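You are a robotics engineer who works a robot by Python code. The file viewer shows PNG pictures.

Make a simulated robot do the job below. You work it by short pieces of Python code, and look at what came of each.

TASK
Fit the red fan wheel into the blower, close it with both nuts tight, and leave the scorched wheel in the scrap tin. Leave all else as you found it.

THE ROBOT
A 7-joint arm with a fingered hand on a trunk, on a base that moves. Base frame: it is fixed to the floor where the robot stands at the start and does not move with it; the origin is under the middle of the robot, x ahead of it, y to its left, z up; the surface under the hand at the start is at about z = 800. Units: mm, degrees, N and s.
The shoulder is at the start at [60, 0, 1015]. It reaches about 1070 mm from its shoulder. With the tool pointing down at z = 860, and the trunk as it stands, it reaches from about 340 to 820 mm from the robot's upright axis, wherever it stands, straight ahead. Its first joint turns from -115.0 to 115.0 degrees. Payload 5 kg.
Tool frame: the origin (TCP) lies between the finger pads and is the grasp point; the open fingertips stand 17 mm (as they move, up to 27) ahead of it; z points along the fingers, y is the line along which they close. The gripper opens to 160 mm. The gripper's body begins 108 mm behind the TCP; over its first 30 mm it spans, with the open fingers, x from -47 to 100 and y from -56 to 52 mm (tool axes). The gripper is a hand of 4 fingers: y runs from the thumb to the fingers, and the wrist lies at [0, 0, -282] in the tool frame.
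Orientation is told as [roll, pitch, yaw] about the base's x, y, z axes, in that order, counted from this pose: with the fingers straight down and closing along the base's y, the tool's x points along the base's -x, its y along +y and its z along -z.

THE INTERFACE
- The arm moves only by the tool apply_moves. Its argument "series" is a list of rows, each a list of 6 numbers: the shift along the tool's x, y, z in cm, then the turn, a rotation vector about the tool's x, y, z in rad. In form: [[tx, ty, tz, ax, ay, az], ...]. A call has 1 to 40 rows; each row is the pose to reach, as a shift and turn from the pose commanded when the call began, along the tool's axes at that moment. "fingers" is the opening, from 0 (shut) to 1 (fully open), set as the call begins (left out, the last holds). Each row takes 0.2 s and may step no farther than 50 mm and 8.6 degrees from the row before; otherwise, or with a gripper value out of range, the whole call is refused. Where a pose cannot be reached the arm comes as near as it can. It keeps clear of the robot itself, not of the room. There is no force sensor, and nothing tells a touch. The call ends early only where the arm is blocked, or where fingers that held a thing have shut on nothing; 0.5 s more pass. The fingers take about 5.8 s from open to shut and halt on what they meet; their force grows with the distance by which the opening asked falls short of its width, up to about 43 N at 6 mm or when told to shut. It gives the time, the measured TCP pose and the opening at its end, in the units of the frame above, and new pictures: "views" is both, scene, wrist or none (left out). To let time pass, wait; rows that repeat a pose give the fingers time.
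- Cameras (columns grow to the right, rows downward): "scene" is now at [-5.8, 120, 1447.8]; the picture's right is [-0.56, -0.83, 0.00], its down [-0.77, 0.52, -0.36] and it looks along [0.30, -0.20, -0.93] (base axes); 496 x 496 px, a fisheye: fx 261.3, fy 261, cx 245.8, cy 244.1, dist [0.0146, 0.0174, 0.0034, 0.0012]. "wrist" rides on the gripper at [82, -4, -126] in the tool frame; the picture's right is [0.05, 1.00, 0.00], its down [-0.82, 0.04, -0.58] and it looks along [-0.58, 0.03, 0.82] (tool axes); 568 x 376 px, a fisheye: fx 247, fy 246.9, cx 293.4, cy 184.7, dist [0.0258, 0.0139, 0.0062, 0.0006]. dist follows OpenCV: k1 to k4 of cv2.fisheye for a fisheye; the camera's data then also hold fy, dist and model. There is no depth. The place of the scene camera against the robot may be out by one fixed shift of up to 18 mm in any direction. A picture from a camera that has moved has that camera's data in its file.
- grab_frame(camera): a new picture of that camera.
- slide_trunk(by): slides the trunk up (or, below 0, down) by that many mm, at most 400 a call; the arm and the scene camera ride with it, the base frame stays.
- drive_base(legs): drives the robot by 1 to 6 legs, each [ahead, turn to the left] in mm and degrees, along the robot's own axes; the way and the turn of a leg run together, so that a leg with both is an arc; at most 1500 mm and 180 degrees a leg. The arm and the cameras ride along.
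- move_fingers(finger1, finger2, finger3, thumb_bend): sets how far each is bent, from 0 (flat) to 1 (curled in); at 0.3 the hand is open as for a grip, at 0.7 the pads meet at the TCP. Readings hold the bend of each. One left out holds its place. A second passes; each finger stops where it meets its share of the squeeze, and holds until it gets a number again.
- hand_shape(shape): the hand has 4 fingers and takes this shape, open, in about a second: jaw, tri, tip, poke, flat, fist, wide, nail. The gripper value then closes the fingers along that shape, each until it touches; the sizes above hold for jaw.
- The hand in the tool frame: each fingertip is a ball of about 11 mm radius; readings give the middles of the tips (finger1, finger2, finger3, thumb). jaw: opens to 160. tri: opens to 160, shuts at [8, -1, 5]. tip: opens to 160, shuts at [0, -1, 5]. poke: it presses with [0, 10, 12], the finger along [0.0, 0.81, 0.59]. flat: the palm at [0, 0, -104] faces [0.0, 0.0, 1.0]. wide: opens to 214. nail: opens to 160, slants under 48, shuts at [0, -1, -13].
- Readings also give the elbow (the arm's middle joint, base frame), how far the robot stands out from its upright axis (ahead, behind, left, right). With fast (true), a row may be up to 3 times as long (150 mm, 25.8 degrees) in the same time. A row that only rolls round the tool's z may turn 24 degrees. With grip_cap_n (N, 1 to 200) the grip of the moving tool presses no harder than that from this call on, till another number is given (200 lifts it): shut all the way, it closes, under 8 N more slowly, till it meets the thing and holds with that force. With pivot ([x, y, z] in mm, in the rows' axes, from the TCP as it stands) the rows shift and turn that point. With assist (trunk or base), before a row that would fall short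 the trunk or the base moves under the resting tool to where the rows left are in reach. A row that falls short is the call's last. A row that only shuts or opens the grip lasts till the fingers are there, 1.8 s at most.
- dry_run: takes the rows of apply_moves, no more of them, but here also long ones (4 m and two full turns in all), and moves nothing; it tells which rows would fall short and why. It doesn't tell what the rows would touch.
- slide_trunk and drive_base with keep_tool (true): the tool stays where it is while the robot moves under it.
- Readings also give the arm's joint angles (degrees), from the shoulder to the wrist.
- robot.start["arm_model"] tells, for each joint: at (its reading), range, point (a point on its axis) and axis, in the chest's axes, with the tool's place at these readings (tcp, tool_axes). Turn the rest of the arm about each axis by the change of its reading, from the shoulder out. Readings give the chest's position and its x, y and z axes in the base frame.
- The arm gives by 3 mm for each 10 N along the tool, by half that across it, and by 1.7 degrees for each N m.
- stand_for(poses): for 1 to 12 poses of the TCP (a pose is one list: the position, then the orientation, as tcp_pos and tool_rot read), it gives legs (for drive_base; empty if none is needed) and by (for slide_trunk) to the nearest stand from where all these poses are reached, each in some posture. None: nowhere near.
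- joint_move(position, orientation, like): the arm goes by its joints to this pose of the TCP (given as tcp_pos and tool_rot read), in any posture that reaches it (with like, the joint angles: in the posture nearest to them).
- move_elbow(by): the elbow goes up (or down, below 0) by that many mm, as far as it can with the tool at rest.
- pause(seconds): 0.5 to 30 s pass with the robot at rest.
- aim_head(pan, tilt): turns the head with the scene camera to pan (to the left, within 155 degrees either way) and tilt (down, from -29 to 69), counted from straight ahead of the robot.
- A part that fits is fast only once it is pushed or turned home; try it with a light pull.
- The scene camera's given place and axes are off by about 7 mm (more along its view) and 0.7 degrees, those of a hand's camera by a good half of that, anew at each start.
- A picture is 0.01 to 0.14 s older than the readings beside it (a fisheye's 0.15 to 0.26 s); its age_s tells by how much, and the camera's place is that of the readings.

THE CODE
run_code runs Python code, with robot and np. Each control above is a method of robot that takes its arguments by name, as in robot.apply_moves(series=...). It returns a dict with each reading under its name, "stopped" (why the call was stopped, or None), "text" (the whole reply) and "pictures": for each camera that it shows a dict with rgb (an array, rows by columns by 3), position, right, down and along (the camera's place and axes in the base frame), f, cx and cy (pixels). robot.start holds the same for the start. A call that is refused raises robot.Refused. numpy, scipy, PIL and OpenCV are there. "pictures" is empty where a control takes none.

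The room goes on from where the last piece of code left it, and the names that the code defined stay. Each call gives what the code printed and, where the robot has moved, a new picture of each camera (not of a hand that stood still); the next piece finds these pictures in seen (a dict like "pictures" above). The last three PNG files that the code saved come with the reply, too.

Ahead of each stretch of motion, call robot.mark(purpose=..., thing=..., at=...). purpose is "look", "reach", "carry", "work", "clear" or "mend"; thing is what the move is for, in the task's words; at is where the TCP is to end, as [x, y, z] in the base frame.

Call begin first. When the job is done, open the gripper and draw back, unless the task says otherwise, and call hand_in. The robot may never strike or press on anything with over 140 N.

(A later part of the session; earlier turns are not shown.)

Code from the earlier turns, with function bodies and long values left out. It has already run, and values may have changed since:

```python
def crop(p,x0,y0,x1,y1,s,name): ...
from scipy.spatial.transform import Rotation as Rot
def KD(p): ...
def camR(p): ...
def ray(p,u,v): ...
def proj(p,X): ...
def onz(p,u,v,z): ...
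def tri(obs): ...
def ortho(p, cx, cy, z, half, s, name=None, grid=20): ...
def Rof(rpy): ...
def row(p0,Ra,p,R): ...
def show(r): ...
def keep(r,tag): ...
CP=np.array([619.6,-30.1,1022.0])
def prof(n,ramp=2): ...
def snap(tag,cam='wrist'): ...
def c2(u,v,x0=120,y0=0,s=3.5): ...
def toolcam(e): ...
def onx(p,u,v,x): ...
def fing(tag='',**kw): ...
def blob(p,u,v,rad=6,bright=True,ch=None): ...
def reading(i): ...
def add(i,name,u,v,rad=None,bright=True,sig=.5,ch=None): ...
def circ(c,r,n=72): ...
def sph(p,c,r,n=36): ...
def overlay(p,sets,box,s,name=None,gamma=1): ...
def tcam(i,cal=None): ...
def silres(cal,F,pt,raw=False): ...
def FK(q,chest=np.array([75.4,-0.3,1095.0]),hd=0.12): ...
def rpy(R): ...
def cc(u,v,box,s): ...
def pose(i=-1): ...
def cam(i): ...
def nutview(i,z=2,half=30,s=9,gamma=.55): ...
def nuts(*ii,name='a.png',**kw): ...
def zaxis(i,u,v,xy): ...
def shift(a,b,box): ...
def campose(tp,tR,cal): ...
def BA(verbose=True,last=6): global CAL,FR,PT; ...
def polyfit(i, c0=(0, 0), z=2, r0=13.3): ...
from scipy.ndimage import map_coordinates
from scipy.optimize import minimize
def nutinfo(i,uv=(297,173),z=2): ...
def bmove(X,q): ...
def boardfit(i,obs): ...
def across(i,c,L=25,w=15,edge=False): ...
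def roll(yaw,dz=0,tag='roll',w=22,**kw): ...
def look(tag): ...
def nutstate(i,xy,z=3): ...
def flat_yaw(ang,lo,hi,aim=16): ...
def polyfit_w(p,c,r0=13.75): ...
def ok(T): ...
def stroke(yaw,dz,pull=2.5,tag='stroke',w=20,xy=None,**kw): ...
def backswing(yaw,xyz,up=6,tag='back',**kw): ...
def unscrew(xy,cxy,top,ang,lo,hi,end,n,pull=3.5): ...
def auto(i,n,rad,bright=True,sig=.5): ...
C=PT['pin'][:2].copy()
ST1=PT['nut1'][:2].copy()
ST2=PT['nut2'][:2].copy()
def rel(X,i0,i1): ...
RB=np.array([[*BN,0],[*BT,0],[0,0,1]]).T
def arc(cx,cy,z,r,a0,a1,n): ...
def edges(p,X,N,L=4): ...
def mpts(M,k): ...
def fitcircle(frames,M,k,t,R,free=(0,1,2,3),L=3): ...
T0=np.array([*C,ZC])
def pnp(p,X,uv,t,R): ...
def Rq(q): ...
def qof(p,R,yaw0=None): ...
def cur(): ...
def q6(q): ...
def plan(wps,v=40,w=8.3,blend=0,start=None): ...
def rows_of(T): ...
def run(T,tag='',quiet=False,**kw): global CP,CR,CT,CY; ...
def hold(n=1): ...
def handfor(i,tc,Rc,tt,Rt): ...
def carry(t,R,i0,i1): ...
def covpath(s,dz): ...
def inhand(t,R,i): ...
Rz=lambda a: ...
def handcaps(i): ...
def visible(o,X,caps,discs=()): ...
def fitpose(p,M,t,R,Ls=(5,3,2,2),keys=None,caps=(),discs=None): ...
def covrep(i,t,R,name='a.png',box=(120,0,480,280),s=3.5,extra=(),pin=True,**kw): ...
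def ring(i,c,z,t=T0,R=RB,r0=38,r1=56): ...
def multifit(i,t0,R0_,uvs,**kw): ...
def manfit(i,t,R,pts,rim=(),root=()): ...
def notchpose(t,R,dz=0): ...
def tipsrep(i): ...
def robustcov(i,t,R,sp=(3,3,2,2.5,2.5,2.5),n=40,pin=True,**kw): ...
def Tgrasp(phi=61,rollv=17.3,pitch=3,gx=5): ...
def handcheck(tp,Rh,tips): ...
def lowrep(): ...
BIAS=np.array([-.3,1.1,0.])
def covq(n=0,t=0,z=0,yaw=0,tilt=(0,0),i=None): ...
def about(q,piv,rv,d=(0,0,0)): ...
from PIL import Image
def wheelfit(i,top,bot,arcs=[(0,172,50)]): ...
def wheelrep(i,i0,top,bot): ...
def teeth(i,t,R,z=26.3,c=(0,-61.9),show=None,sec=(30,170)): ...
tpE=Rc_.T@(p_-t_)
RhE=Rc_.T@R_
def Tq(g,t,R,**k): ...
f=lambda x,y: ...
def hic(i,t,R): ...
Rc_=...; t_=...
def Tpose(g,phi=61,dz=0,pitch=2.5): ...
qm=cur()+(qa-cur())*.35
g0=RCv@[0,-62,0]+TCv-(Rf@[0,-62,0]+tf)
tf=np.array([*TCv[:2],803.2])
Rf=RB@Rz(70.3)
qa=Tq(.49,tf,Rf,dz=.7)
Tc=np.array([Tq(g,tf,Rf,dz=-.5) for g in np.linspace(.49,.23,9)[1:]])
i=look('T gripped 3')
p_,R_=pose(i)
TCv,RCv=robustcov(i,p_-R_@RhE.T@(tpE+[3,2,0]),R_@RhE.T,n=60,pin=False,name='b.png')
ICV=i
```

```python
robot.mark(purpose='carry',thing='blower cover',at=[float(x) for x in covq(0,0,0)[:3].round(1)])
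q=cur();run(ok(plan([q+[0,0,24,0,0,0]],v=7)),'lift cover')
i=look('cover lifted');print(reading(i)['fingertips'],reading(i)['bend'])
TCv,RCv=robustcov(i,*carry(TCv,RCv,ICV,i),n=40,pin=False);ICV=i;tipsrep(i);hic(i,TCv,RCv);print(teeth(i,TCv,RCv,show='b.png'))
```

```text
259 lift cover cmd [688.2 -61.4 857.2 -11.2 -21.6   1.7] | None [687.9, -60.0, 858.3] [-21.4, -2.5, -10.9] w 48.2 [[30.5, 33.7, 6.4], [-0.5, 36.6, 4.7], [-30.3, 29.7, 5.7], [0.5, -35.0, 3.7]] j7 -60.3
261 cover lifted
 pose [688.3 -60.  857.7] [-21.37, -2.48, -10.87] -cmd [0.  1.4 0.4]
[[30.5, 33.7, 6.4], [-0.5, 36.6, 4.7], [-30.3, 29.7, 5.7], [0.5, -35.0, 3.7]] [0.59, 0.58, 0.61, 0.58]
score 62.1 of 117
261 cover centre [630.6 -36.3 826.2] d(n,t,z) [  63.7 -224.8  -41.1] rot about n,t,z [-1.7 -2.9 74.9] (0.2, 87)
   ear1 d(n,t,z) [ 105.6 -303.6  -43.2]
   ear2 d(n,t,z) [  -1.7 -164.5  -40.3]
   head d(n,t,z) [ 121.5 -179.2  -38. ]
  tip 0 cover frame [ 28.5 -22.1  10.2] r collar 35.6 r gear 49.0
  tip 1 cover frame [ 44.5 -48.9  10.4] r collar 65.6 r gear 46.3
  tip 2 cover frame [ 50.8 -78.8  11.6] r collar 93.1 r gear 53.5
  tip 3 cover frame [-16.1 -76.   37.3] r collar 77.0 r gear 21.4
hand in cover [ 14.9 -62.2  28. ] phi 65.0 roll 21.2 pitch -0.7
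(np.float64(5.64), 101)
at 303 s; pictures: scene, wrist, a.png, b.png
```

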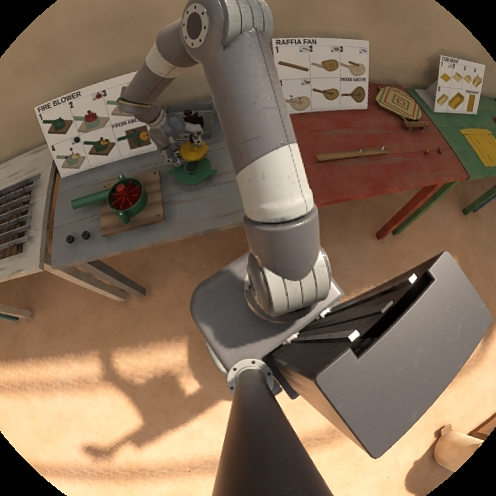

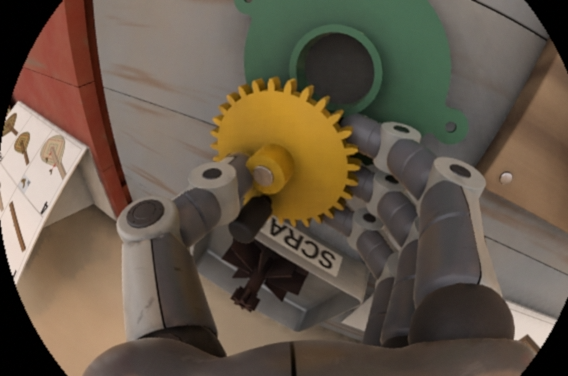

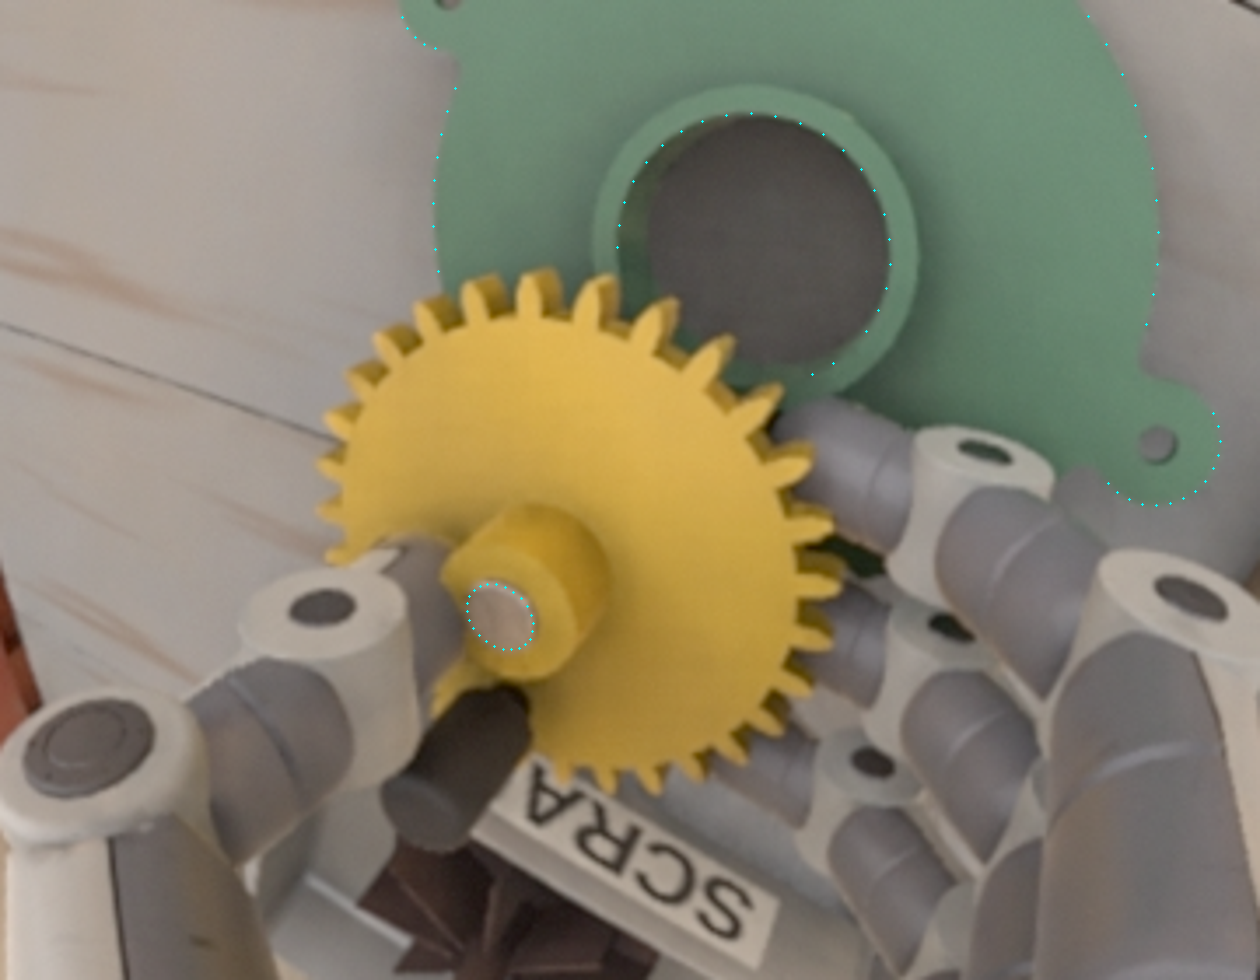

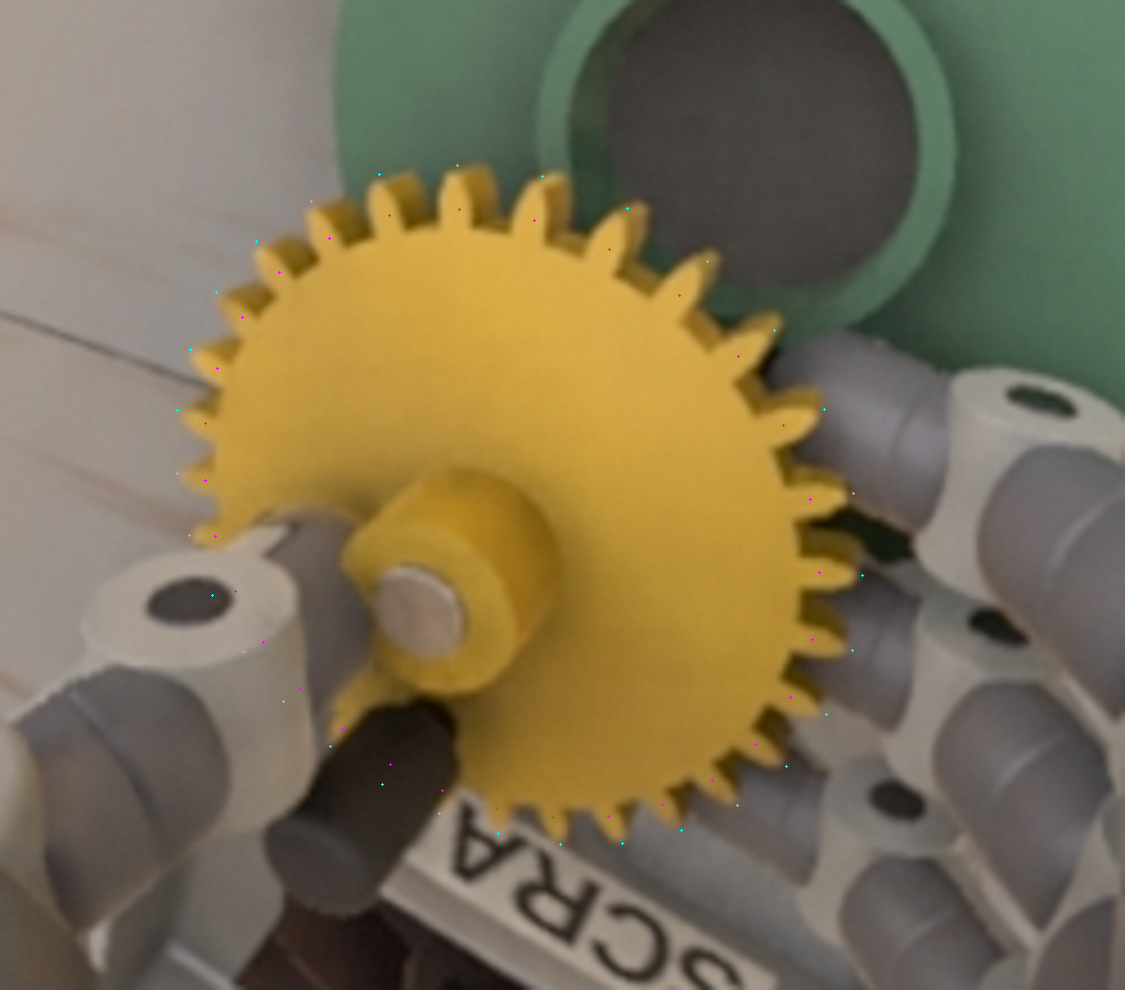

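```python
qe=covq(0,0,41);print(qe)
q=cur();qm=q+(qe-q)*.25;qm[2]=qe[2]+6;qn=q+(qe-q)*.85;qn[2]=qe[2]+6
T=plan([qm,qn,qe],v=16,w=6,blend=35)
p_,R_=pose(ICV)
for r_ in T:
    D=Rq(r_)@R_.T;c=r_[:3]+BIAS+D@(TCv-p_);print((RB.T@(c-T0)).round(0),end=' ')
    d=np.hypot(*(c[:2]-C));assert d>165 or c[2]>888;assert d>105 or c[2]>907
run(ok(T),'cover over wheel')
i=look('cover over wheel');print(reading(i)['fingertips'],reading(i)['bend'])
TCv,RCv=robustcov(i,*carry(TCv,RCv,ICV,i),n=40,pin=False);ICV=i;tipsrep(i);hic(i,TCv,RCv);print(teeth(i,TCv,RCv))
```

```text
[642.2 132.  936.3 -85.6  -0.9  21.2]
[  62. -222.  -37.] [  59. -215.  -28.] [  55. -205.  -14.] [  51. -195.   -1.] [  48. -185.   13.] [  44. -173.   26.] [  39. -159.   36.] [  33. -141.   43.] [  28. -123.   46.] [  23. -106.   47.] [ 19. -89.  47.] [ 15. -73.  48.] [ 12. -57.  48.] [  9. -42.  48.] [  6. -27.  47.] [  3. -13.  45.] [ 1. -4. 42.] [ 0. -0. 41.] 262 cover over wheel cmd [642.2 132.  936.3 -85.6  -0.9  21.2] | None [641.3, 131.4, 936.5] [-21.5, 0.7, -85.8] w 48.5 [[30.7, 33.1, 6.4], [-0.5, 36.6, 4.7], [-30.3, 29.7, 5.7], [0.5, -35.0, 3.7]] j7 -9.7
264 cover over wheel
 pose [641.7 132.7 937.1] [-21.49, 0.76, -85.82] -cmd [-0.4  0.7  0.7]
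[[30.7, 33.1, 6.4], [-0.5, 36.6, 4.7], [-30.3, 29.7, 5.7], [0.5, -35.0, 3.7]] [0.59, 0.58, 0.61, 0.58]
score 70.5 of 117
264 cover centre [649.3 196.2 909.1] d(n,t,z) [-0.2 -0.5 41.8] rot about n,t,z [ 0.1 -0.   0.1] (0.11, 84)
   ear1 d(n,t,z) [-0.2 -0.6 41.7]
   ear2 d(n,t,z) [-0.2 -0.4 41.8]
   head d(n,t,z) [-0.2 -0.5 41.7]
  tip 0 cover frame [ 28.1 -22.1  10.3] r collar 35.3 r gear 48.7
  tip 1 cover frame [ 44.6 -48.8  10.2] r collar 65.6 r gear 46.5
  tip 2 cover frame [ 50.8 -78.8  11.5] r collar 93.2 r gear 53.6
  tip 3 cover frame [-15.9 -75.8  37.5] r collar 76.8 r gear 21.1
hand in cover [ 15.1 -62.1  28.1] phi 65.1 roll 21.6 pitch -0.7
(np.float64(5.49), 79)
at 307 s; pictures: scene, wrist, a.png
```

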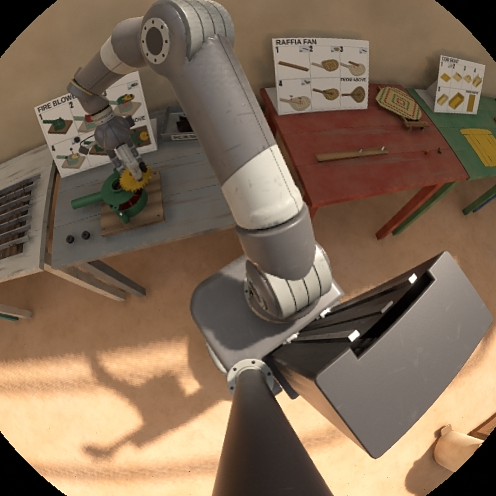

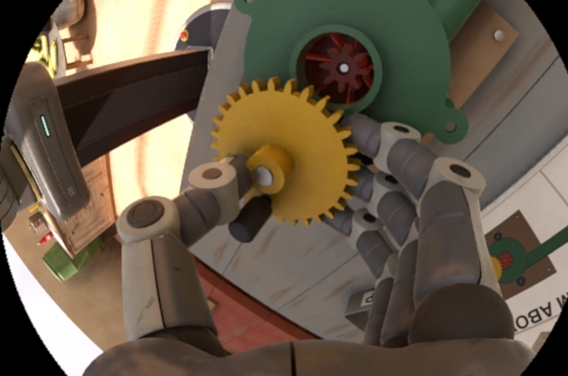

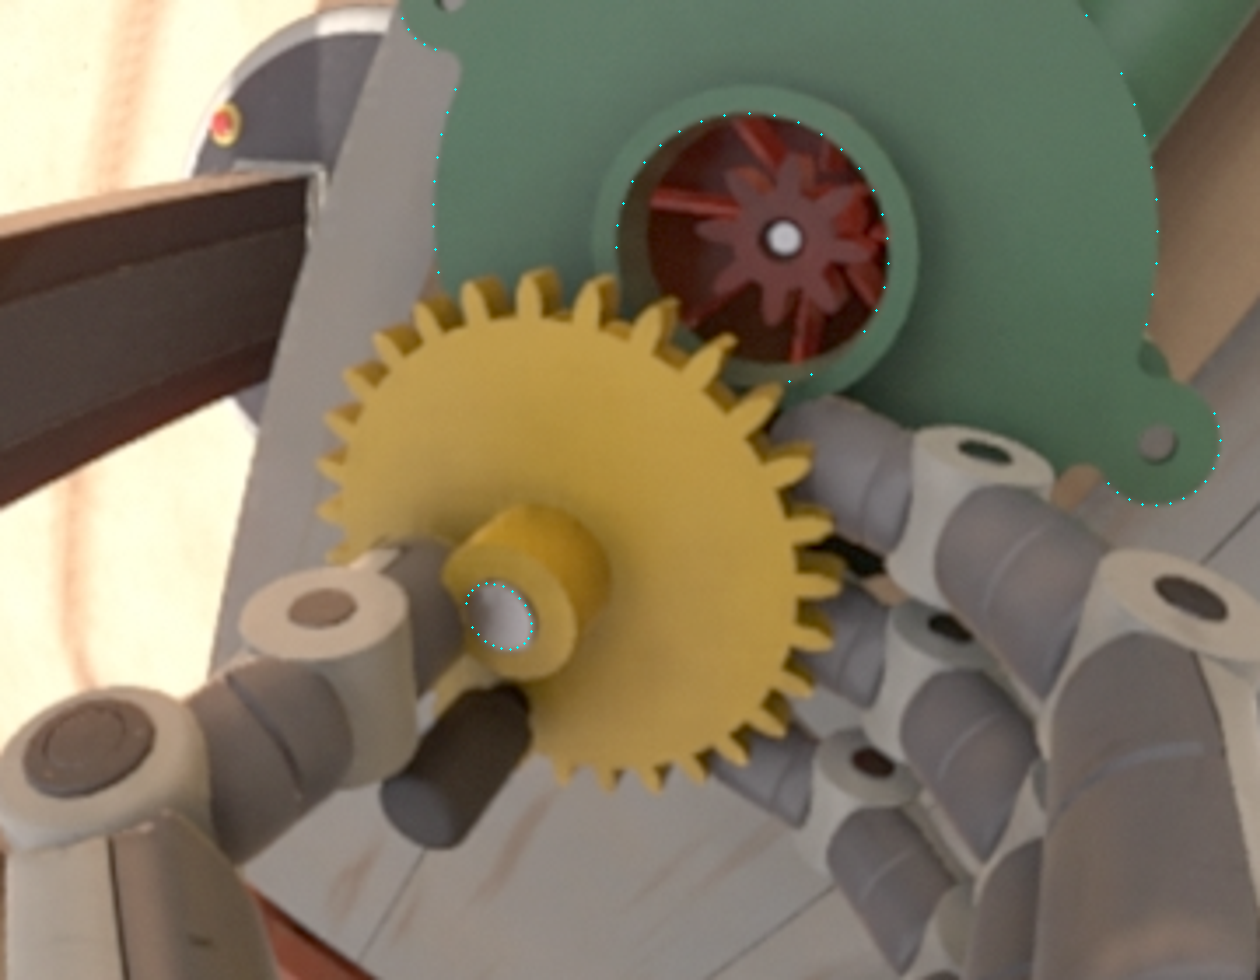

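```python
print('pin seen at',RB.T@(onz(cam(i),*blob(cam(i),*f(784,238),6),895.4)-[*C,895.4]))
T=plan([covq(1,0,28,0,(1.5,0)),covq(4,0,18,0,(4,0)),covq(4,0,11.2,0,(4,0))],v=5,w=2,blend=4)
run(ok(T),'mesh')
i=look('meshing');print(reading(i)['fingertips'],reading(i)['bend'])
STU=[circ([*S[:2],875.5],2.5,12) for S in (ST1,ST2)]
TCv,RCv=robustcov(i,*carry(TCv,RCv,ICV,i),sp=(1,1,1,1,1,1),n=15,pin=True,extra=STU);ICV=i;hic(i,TCv,RCv)
print('pin seen at',RB.T@(onz(cam(i),*blob(cam(i),*proj(cam(i),np.array([[*C,895.4]]))[0],6),895.4)-[*C,895.4]))
overlay(cam(i),[],(285,20,395,130),8,'b.png',gamma=.7)
```

```text
pin seen at [ 0.5 -0.7  0. ]
265 mesh cmd [645.5 129.  902.2 -85.    2.7  20.2] | None [645.0, 131.3, 904.1] [-20.0, 4.4, -85.6] w 48.0 [[30.7, 33.1, 6.4], [0.1, 35.2, 5.7], [-29.8, 28.6, 4.8], [0.5, -35.0, 3.7]] j7 -8.7
267 meshing
 pose [645.6 129.9 902.6] [-19.99, 4.39, -85.64] -cmd [0.1 1.  0.5]
[[30.7, 33.1, 6.4], [0.1, 35.2, 5.7], [-29.8, 28.6, 4.8], [0.5, -35.0, 3.7]] [0.59, 0.58, 0.62, 0.58]
score 68.0 of 110
267 cover centre [653.4 194.9 879. ] d(n,t,z) [ 4.1 -0.2 11.7] rot about n,t,z [ 3.8 -0.9  1. ] (0.11, 79)
   ear1 d(n,t,z) [ 3.9 -1.5 11.3]
   ear2 d(n,t,z) [ 3.8  0.9 13.6]
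   head d(n,t,z) [ 4.6 -3.   7.4]
hand in cover [ 14.8 -62.2  27.6] phi 65.7 roll 22.4 pitch -1.3
pin seen at [ 0.9 -0.5  0. ]
at 310 s; pictures: scene, wrist, a.png, b.png
```

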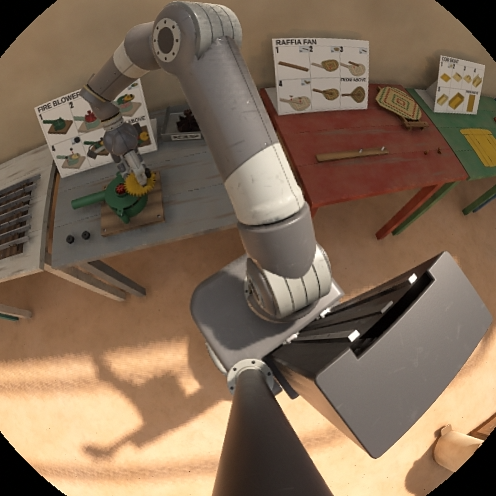

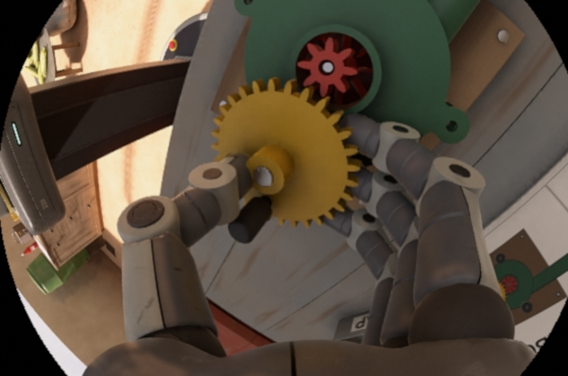

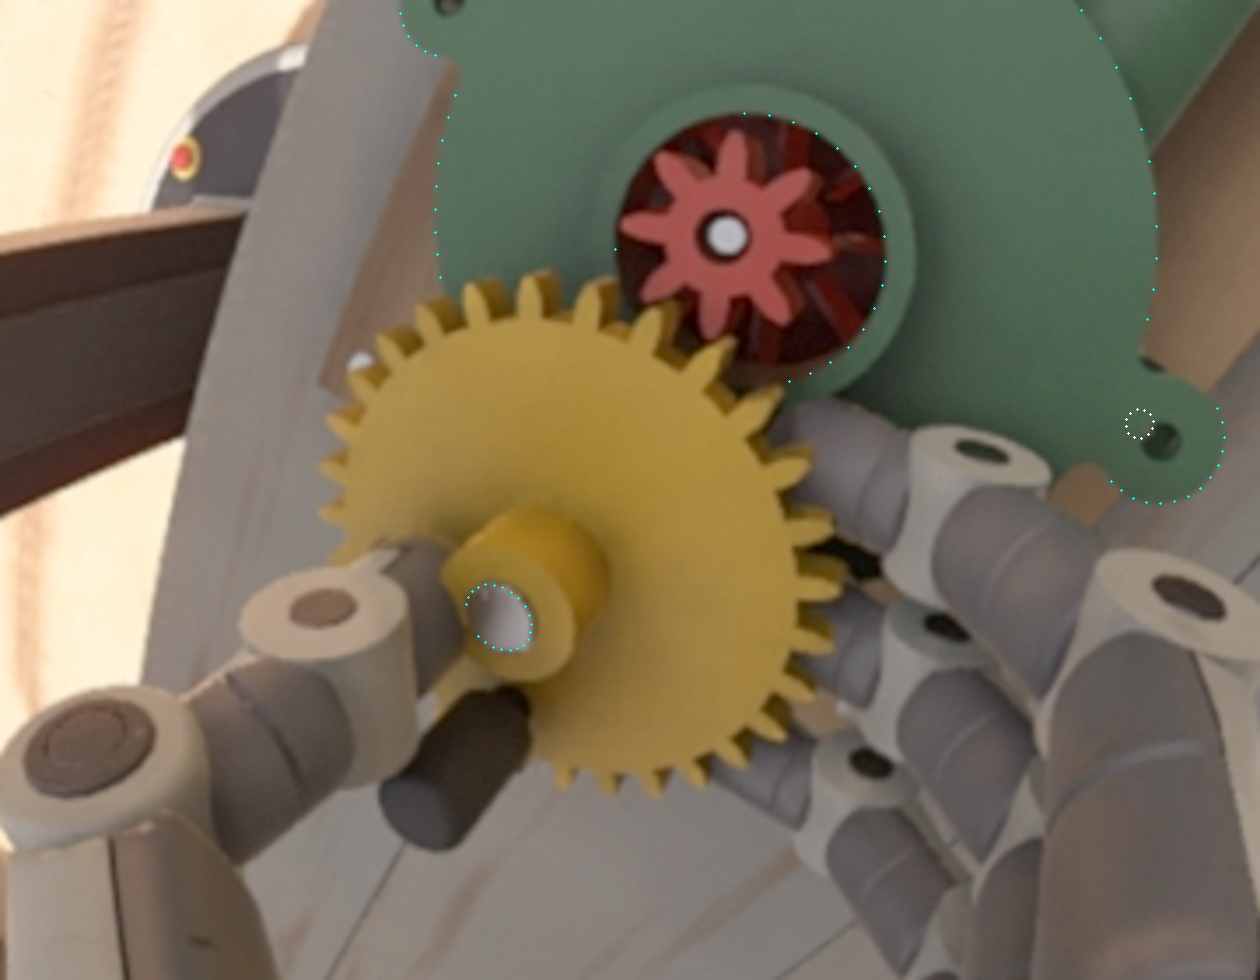

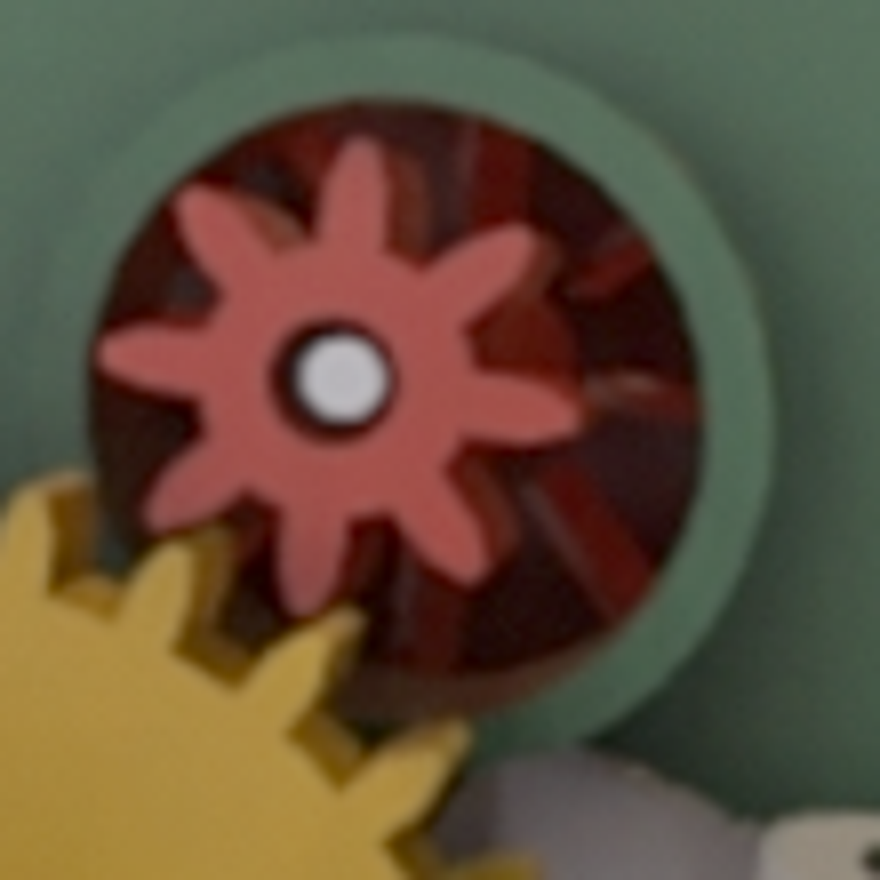

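```python
BIAS=pose(ICV)[0]-CP
T=plan([covq(.5,-.5,11.3,0,(3.2,0))],v=1.5,w=1)
run(ok(T),'centre')
i=look('centred');print(reading(i)['fingertips'],reading(i)['bend'])
TCv,RCv=robustcov(i,*carry(TCv,RCv,ICV,i),sp=(1,1,1,1,1,1),n=15,pin=True,extra=STU);ICV=i;hic(i,TCv,RCv)
print('pin seen at',RB.T@(onz(cam(i),*blob(cam(i),*proj(cam(i),np.array([[*C,895.4]]))[0],6),895.4)-[*C,895.4]))
def earview(i,name='b.png'):
    a=overlay(cam(i),[],(285,20,395,130),6,None,gamma=.7)
    b=overlay(cam(i),STU,(436,110,469,143),10,None,gamma=.7);c=overlay(cam(i),STU,(232,0,265,33),10,None,gamma=.7)
    Image.fromarray(np.hstack([a,np.vstack([c,b])])).save(name)
earview(i)
```

```text
268 centre cmd [641.4 130.2 902.2 -85.9   2.8  21.3] | None [639.5, 131.2, 901.7] [-20.9, 4.1, -86.8] w 48.0 [[30.7, 33.1, 6.4], [0.1, 35.2, 5.7], [-29.8, 28.6, 4.8], [0.5, -35.0, 3.7]] j7 -7.9
270 centred
 pose [640.7 130.9 902.3] [-20.85, 4.1, -86.76] -cmd [-0.6  0.7  0.1]
[[30.7, 33.1, 6.4], [0.1, 35.2, 5.7], [-29.8, 28.6, 4.8], [0.5, -35.0, 3.7]] [0.59, 0.58, 0.62, 0.58]
score 76.7 of 117
270 cover centre [649.3 195.6 877.9] d(n,t,z) [-0.  -1.  10.6] rot about n,t,z [ 3.  -0.3  0. ] (0.1, 87)
   ear1 d(n,t,z) [-0.  -1.1 10.9]
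   ear2 d(n,t,z) [-0.  -1.1 11.6]
   head d(n,t,z) [-0.2 -3.3  7.2]
hand in cover [ 14.7 -62.2  27.7] phi 65.8 roll 22.3 pitch -1.4
pin seen at [-0.1 -0.2  0. ]
at 312 s; pictures: scene, wrist, a.png, b.png
```

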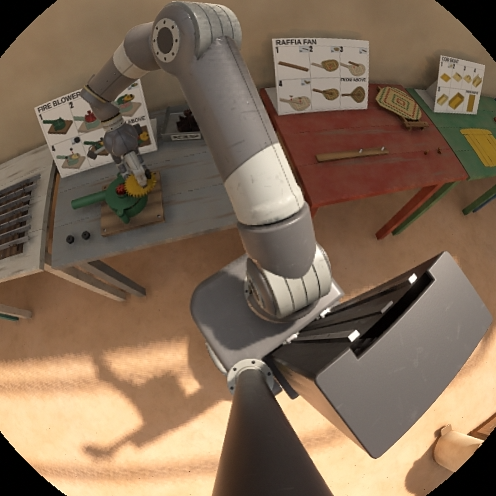

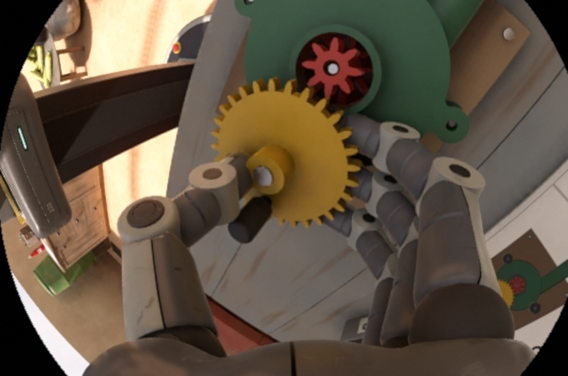

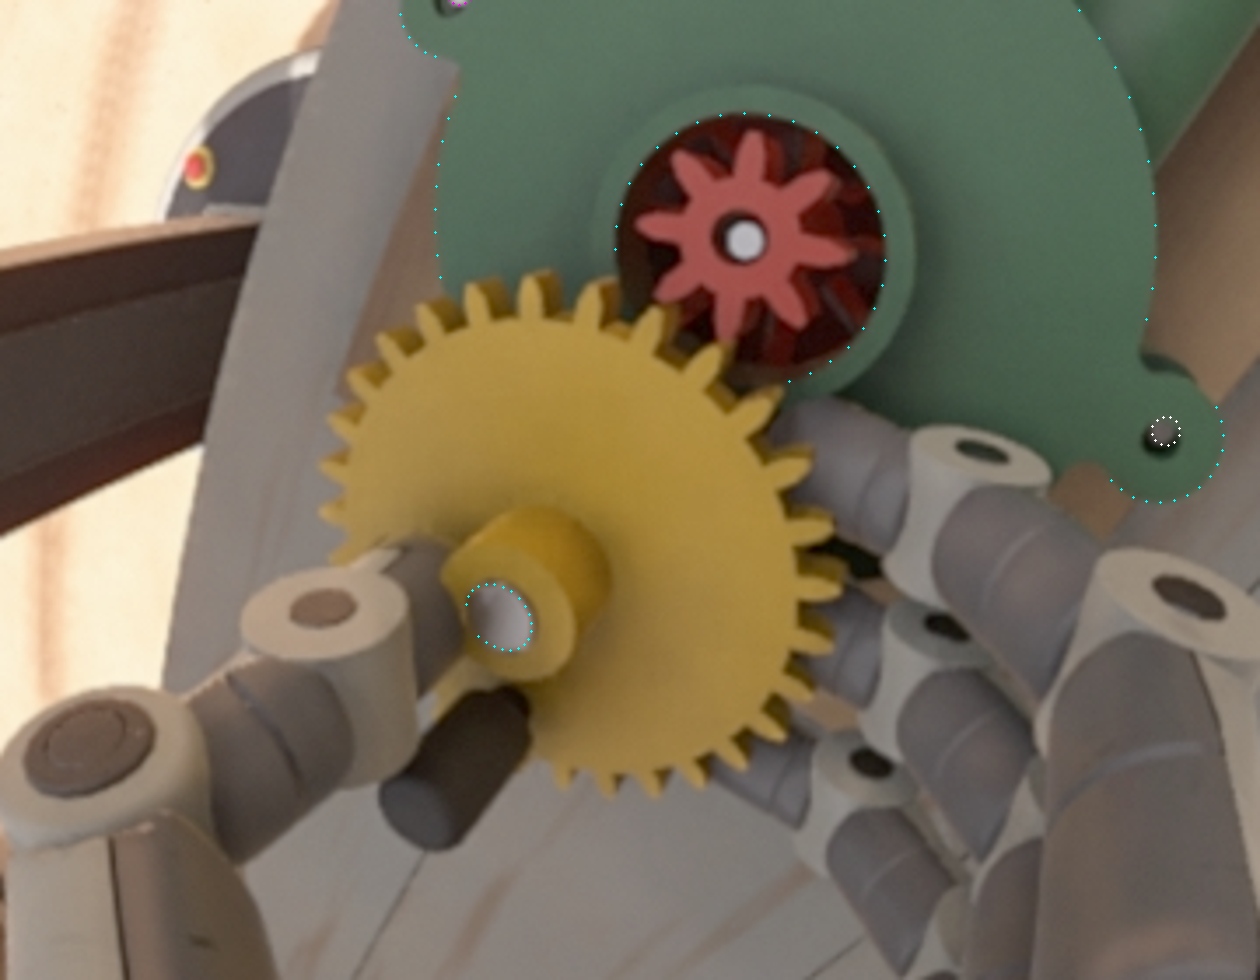

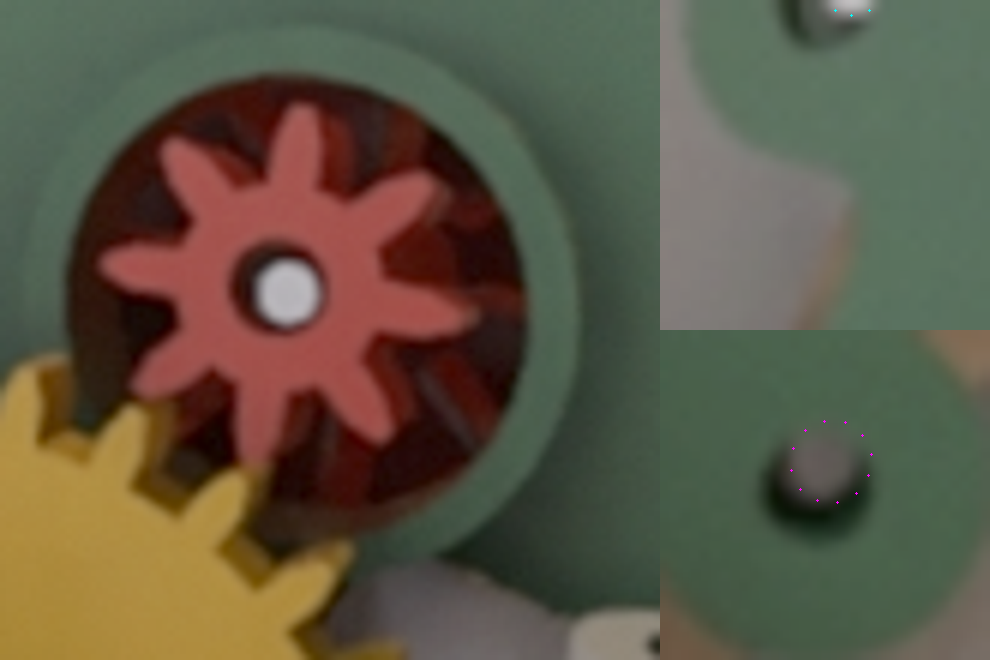

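```python
BIAS=np.array([-.4,.9,.5])
T=plan([covq(0,-.4,9,0,(2.5,0)),covq(0,-.2,4.5,0,(1,0))],v=1.6,w=1,blend=1)
run(ok(T),'onto studs')
i=look('on studs');print(reading(i)['fingertips'],reading(i)['bend'])
TCv,RCv=robustcov(i,*carry(TCv,RCv,ICV,i),sp=(1,1,1,1,1,1),n=20,pin=True,extra=STU);ICV=i;hic(i,TCv,RCv)
print('pin seen at',RB.T@(onz(cam(i),*blob(cam(i),*proj(cam(i),np.array([[*C,895.4]]))[0],6),895.4)-[*C,895.4]))
earview(i)
```

```text
271 onto studs cmd [641.8 131.6 897.9 -86.4   1.   22. ] | None [641.7, 130.5, 899.7] [-21.6, 2.9, -86.6] w 47.5 [[29.9, 31.7, 5.2], [0.2, 33.9, 5.2], [-29.8, 28.6, 4.8], [0.5, -35.0, 3.7]] j7 -7.7
273 on studs
 pose [642.  131.2 900. ] [-21.87, 2.94, -86.78] -cmd [ 0.2 -0.4  2.1]
[[29.9, 31.7, 5.2], [0.2, 33.9, 5.2], [-29.8, 28.6, 4.8], [0.5, -35.0, 3.7]] [0.6, 0.59, 0.62, 0.58]
score 70.5 of 117
273 cover centre [650.4 196.  876.5] d(n,t,z) [ 0.9 -0.2  9.2] rot about n,t,z [3.4 0.4 0. ] (0.11, 88)
   ear1 d(n,t,z) [ 0.9 -0.3 10.4]
   ear2 d(n,t,z) [ 0.9 -0.2  9.5]
   head d(n,t,z) [ 1.2 -2.7  5.4]
hand in cover [ 14.7 -62.1  27.3] phi 66.5 roll 22.9 pitch 0.3
pin seen at [ 0.5 -0.1  0. ]
at 313 s; pictures: scene, wrist, a.png, b.png
```

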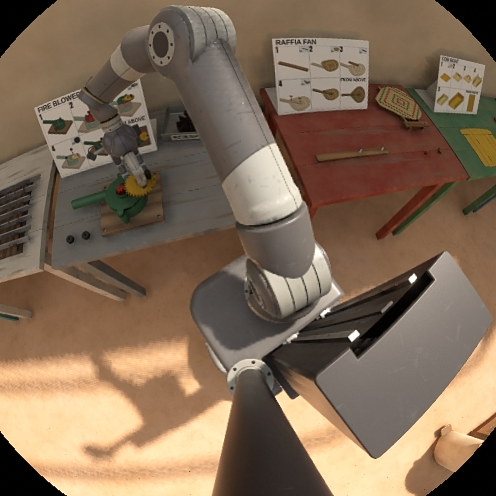

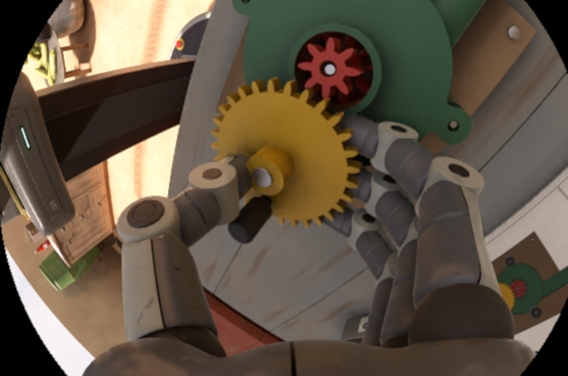

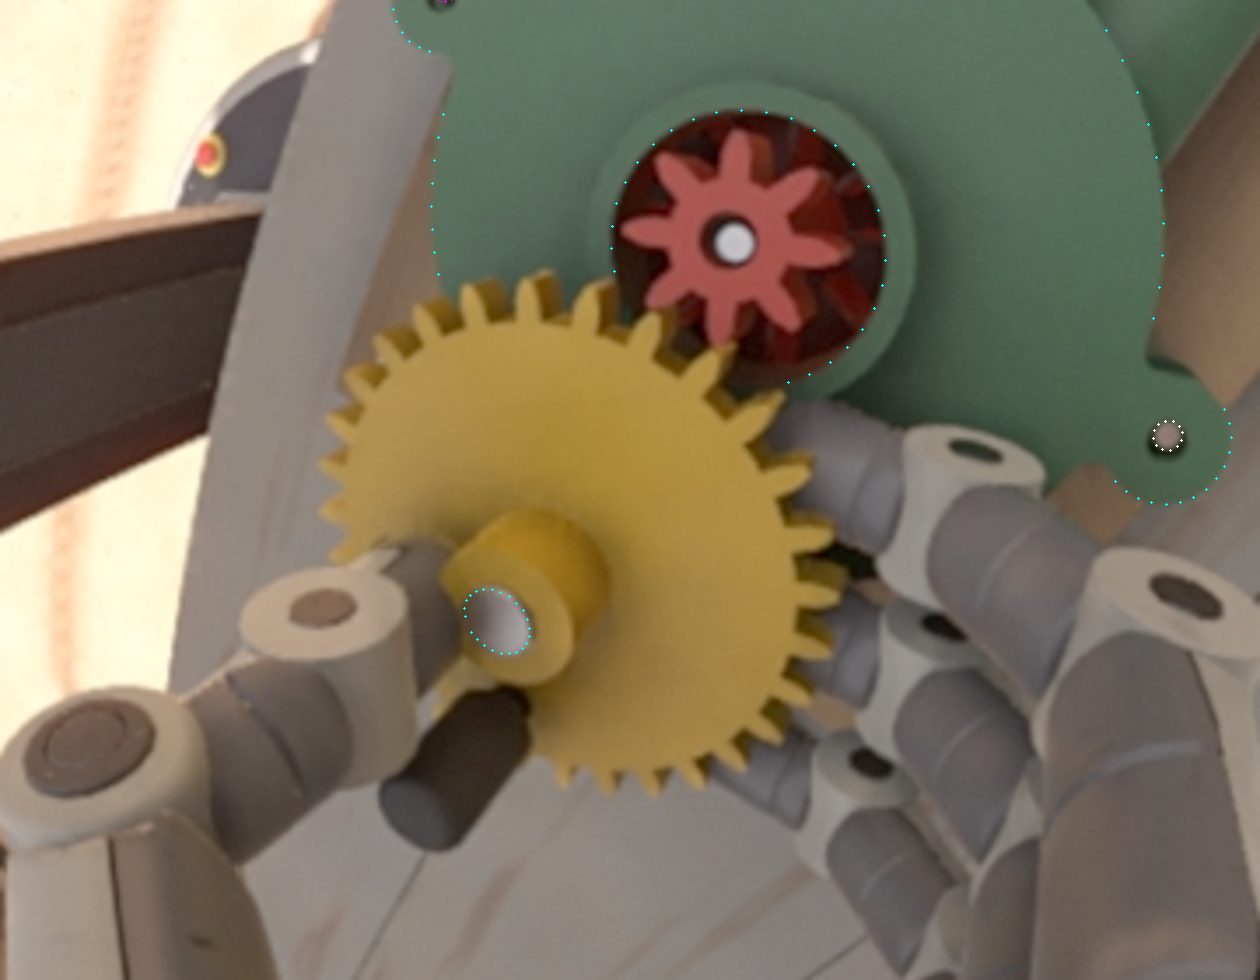

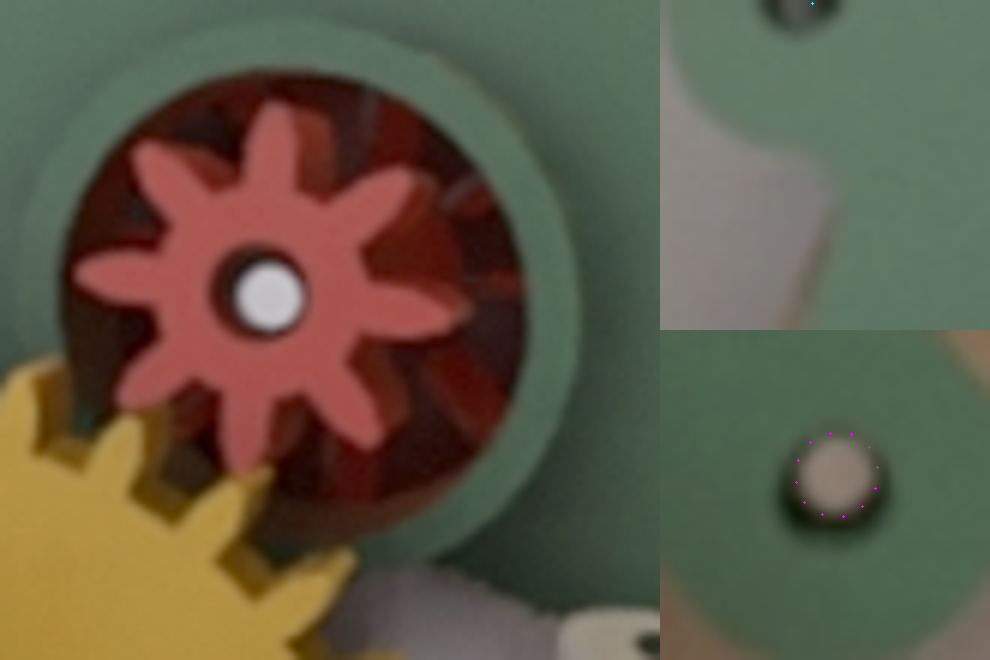

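```python
print(cur());BIAS=np.array([-.5,.8,.8])
q=covq(-.2,.35,9.3,-.25,(2.6,0));print(q)
run(ok(plan([q],v=1.2,w=1)),'shift ear')
i=look('ear shifted');print(reading(i)['fingertips'],reading(i)['bend'])
def covlook(i):
    global TCv,RCv,ICV
    TCv,RCv=robustcov(i,*carry(TCv,RCv,ICV,i),sp=(1,1,1,1,1,1),n=20,pin=True,extra=STU);ICV=i;hic(i,TCv,RCv)
    print('pin seen at',RB.T@(onz(cam(i),*blob(cam(i),*proj(cam(i),np.array([[*C,895.4]]))[0],6),895.4)-[*C,895.4]));earview(i)
covlook(i)
```

```text
[641.8 131.6 897.9 -86.4   1.   22. ]
[641.4 131.8 900.3 -86.7   0.8  22. ]
274 shift ear cmd [641.4 131.8 900.3 -86.7   0.8  22. ] | None [641.5, 130.9, 902.1] [-22.0, 2.6, -86.8] w 47.4 [[29.9, 31.7, 5.2], [0.2, 33.9, 5.2], [-29.8, 28.6, 4.8], [0.5, -35.0, 3.7]] j7 -7.9
276 ear shifted
 pose [641.9 131.5 901.1] [-21.98, 2.58, -86.82] -cmd [ 0.6 -0.2  0.8]
[[29.9, 31.7, 5.2], [0.2, 33.9, 5.2], [-29.8, 28.6, 4.8], [0.5, -35.0, 3.7]] [0.6, 0.59, 0.62, 0.58]
score 73.3 of 117
276 cover centre [650.4 196.2 877. ] d(n,t,z) [ 0.8 -0.1  9.7] rot about n,t,z [2.9 0.3 0.1] (0.11, 87)
   ear1 d(n,t,z) [ 0.8 -0.3 10.8]
   ear2 d(n,t,z) [ 0.8 -0.1  9.9]
   head d(n,t,z) [ 1.1 -2.2  6.5]
hand in cover [ 14.5 -62.2  27.4] phi 66.5 roll 22.8 pitch 0.2
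pin seen at [0.5 0.1 0. ]
at 315 s; pictures: scene, wrist, a.png, b.png
```

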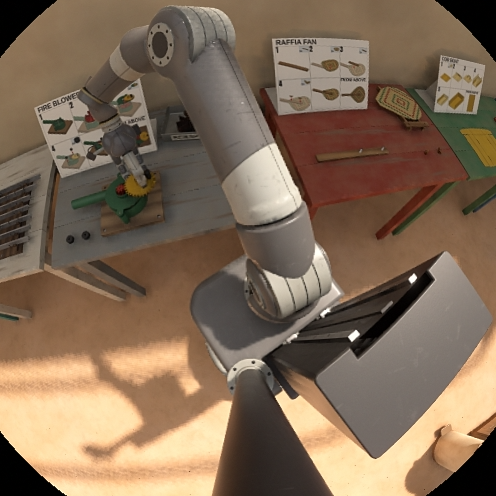

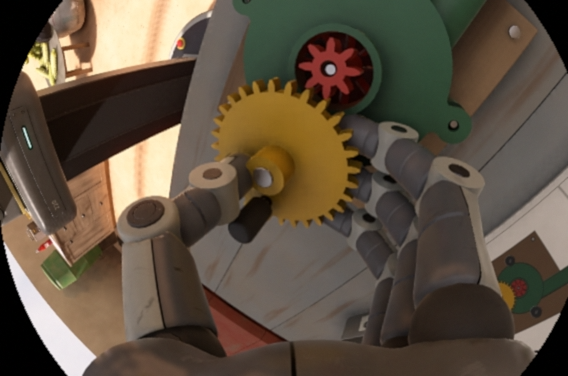

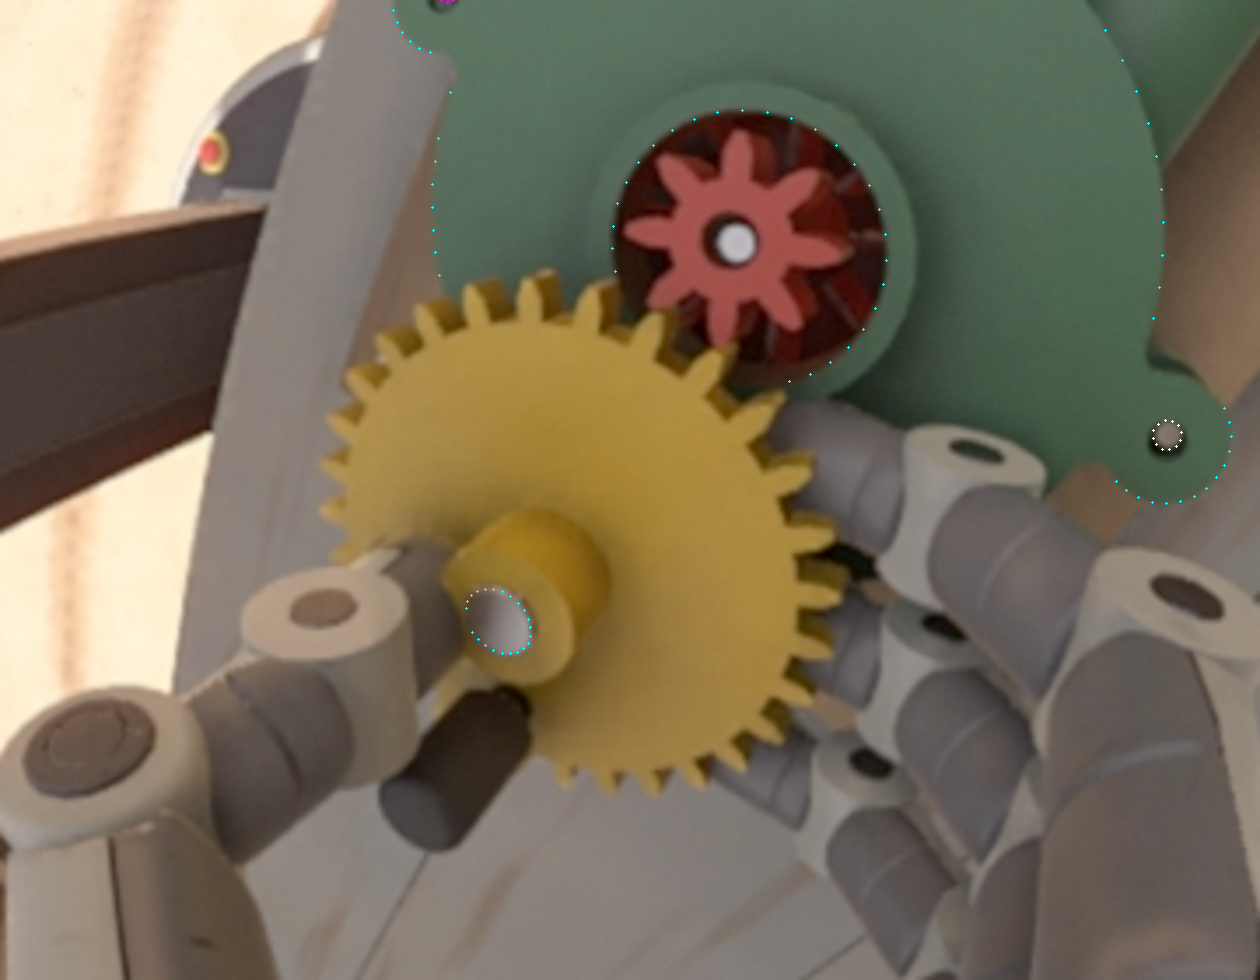

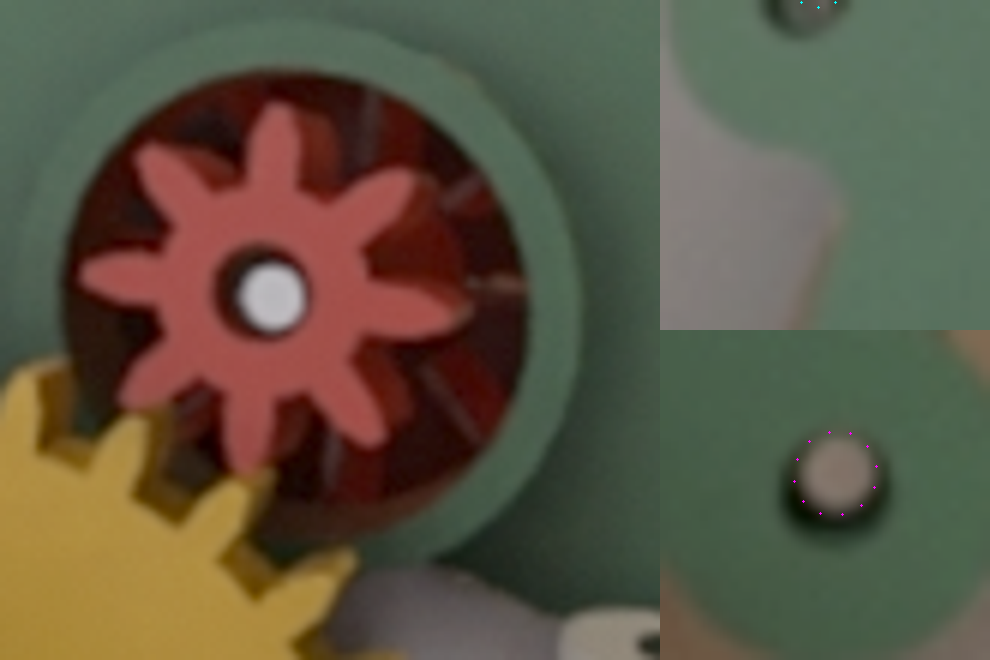

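```python
def pinion(i,z=899.3):
    p=cam(i);im=np.asarray(p['rgb']).astype(np.float32);g=im[...,0]-1.3*im[...,1]+.6*im[...,2]
    pin=onz(p,*blob(p,*proj(p,np.array([[*C,895.4]]))[0],6),895.4)
    def outline(q,off):
        a=np.radians(q[2]+45*np.arange(8))[:,None];r=np.array([9.5,11,12.5,14]);w=np.array([2.15,2.0,1.7,1.15])+off
        r=np.r_[r,r,15.2+off][None];w=np.r_[w,-w,0][None]
        return np.stack([q[0]+r*np.cos(a)-w*np.sin(a),q[1]+r*np.sin(a)+w*np.cos(a),z+0*a*r],-1).reshape(-1,3)
    S=lambda X:map_coordinates(g,proj(p,X)[:,::-1].T,order=1)
    sc=lambda q:-np.clip(S(outline(q,-.45))-S(outline(q,.45)),0,60).mean()
    b=min((minimize(sc,[*pin[:2],a],method='Nelder-Mead',options={'initial_simplex':np.array([*pin[:2],a])+np.vstack([np.zeros(3),np.diag([.5,.5,4])])}) for a in range(0,45,5)),key=lambda s:s.fun)
    print(i,'pin',(RB.T@(pin-[*C,895.4]))[:2],'pinion-pin (n,t)',np.round(RB[:2,:2].T@(b.x[:2]-pin[:2]),2).tolist(),'ang',round(b.x[2]%45,1),round(-b.fun));return b.x,outline(b.x,0)
for j in (235,264,267,270,273,276): x_,O=pinion(j)
ph=teeth(276,TCv,RCv)[0];b=np.radians(90+ph+12*np.arange(-2,2));print(ph)
G=lambda r,z:np.stack([r*np.cos(b),-61.9+r*np.sin(b),z+0*b],1)@RCv.T+TCv
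overlay(cam(276),[O,G(51.3,26.3),G(51.3,18.5),G(44.3,18.5)],(290,45,370,125),11,'a.png',gamma=.7)
print('gear tips rel pinion',((G(51.3,20)-[*x_[:2],0])@RB))
a=np.radians(x_[2]+45*np.arange(8));print('pinion tips',np.stack([15.2*np.cos(a),15.2*np.sin(a)],1)@RB[:2,:2])
Image.fromarray(np.vstack([np.hstack([overlay(cam(j),STU,(236,0,262,12),16,None,gamma=.7) for j in js]) for js in ((264,267),(270,273),(276,276))])).save('b.png')
s=robot.grab_frame(camera='scene')['pictures']['scene'];crop(s,95,160,165,230,13,'c.png')
```

```text
235 pin [ 0.7 -0.8] pinion-pin (n,t) [0.2, -0.01] ang 3.7 19
264 pin [ 0.5 -0.7] pinion-pin (n,t) [1.7, 0.45] ang 41.3 4
267 pin [ 0.9 -0.5] pinion-pin (n,t) [0.2, -0.01] ang 3.8 32
270 pin [-0.1 -0.2] pinion-pin (n,t) [-0.34, 0.42] ang 2.0 32
273 pin [ 0.5 -0.1] pinion-pin (n,t) [-0.35, 0.44] ang 3.9 34
276 pin [0.5 0.1] pinion-pin (n,t) [-0.41, 0.47] ang 4.2 33
4.23
gear tips rel pinion [[ 18.3 -15.3 896.2]
 [  7.8 -12.7 896.4]
 [ -2.9 -12.4 896.5]
 [-13.4 -14.3 896.4]]
pinion tips [[ 13.8   6.4]
 [  5.3  14.3]
 [ -6.4  13.8]
 [-14.3   5.3]
 [-13.8  -6.4]
 [ -5.3 -14.3]
 [  6.4 -13.8]
 [ 14.3  -5.3]]
at 315 s; pictures: a.png, b.png, c.png
```

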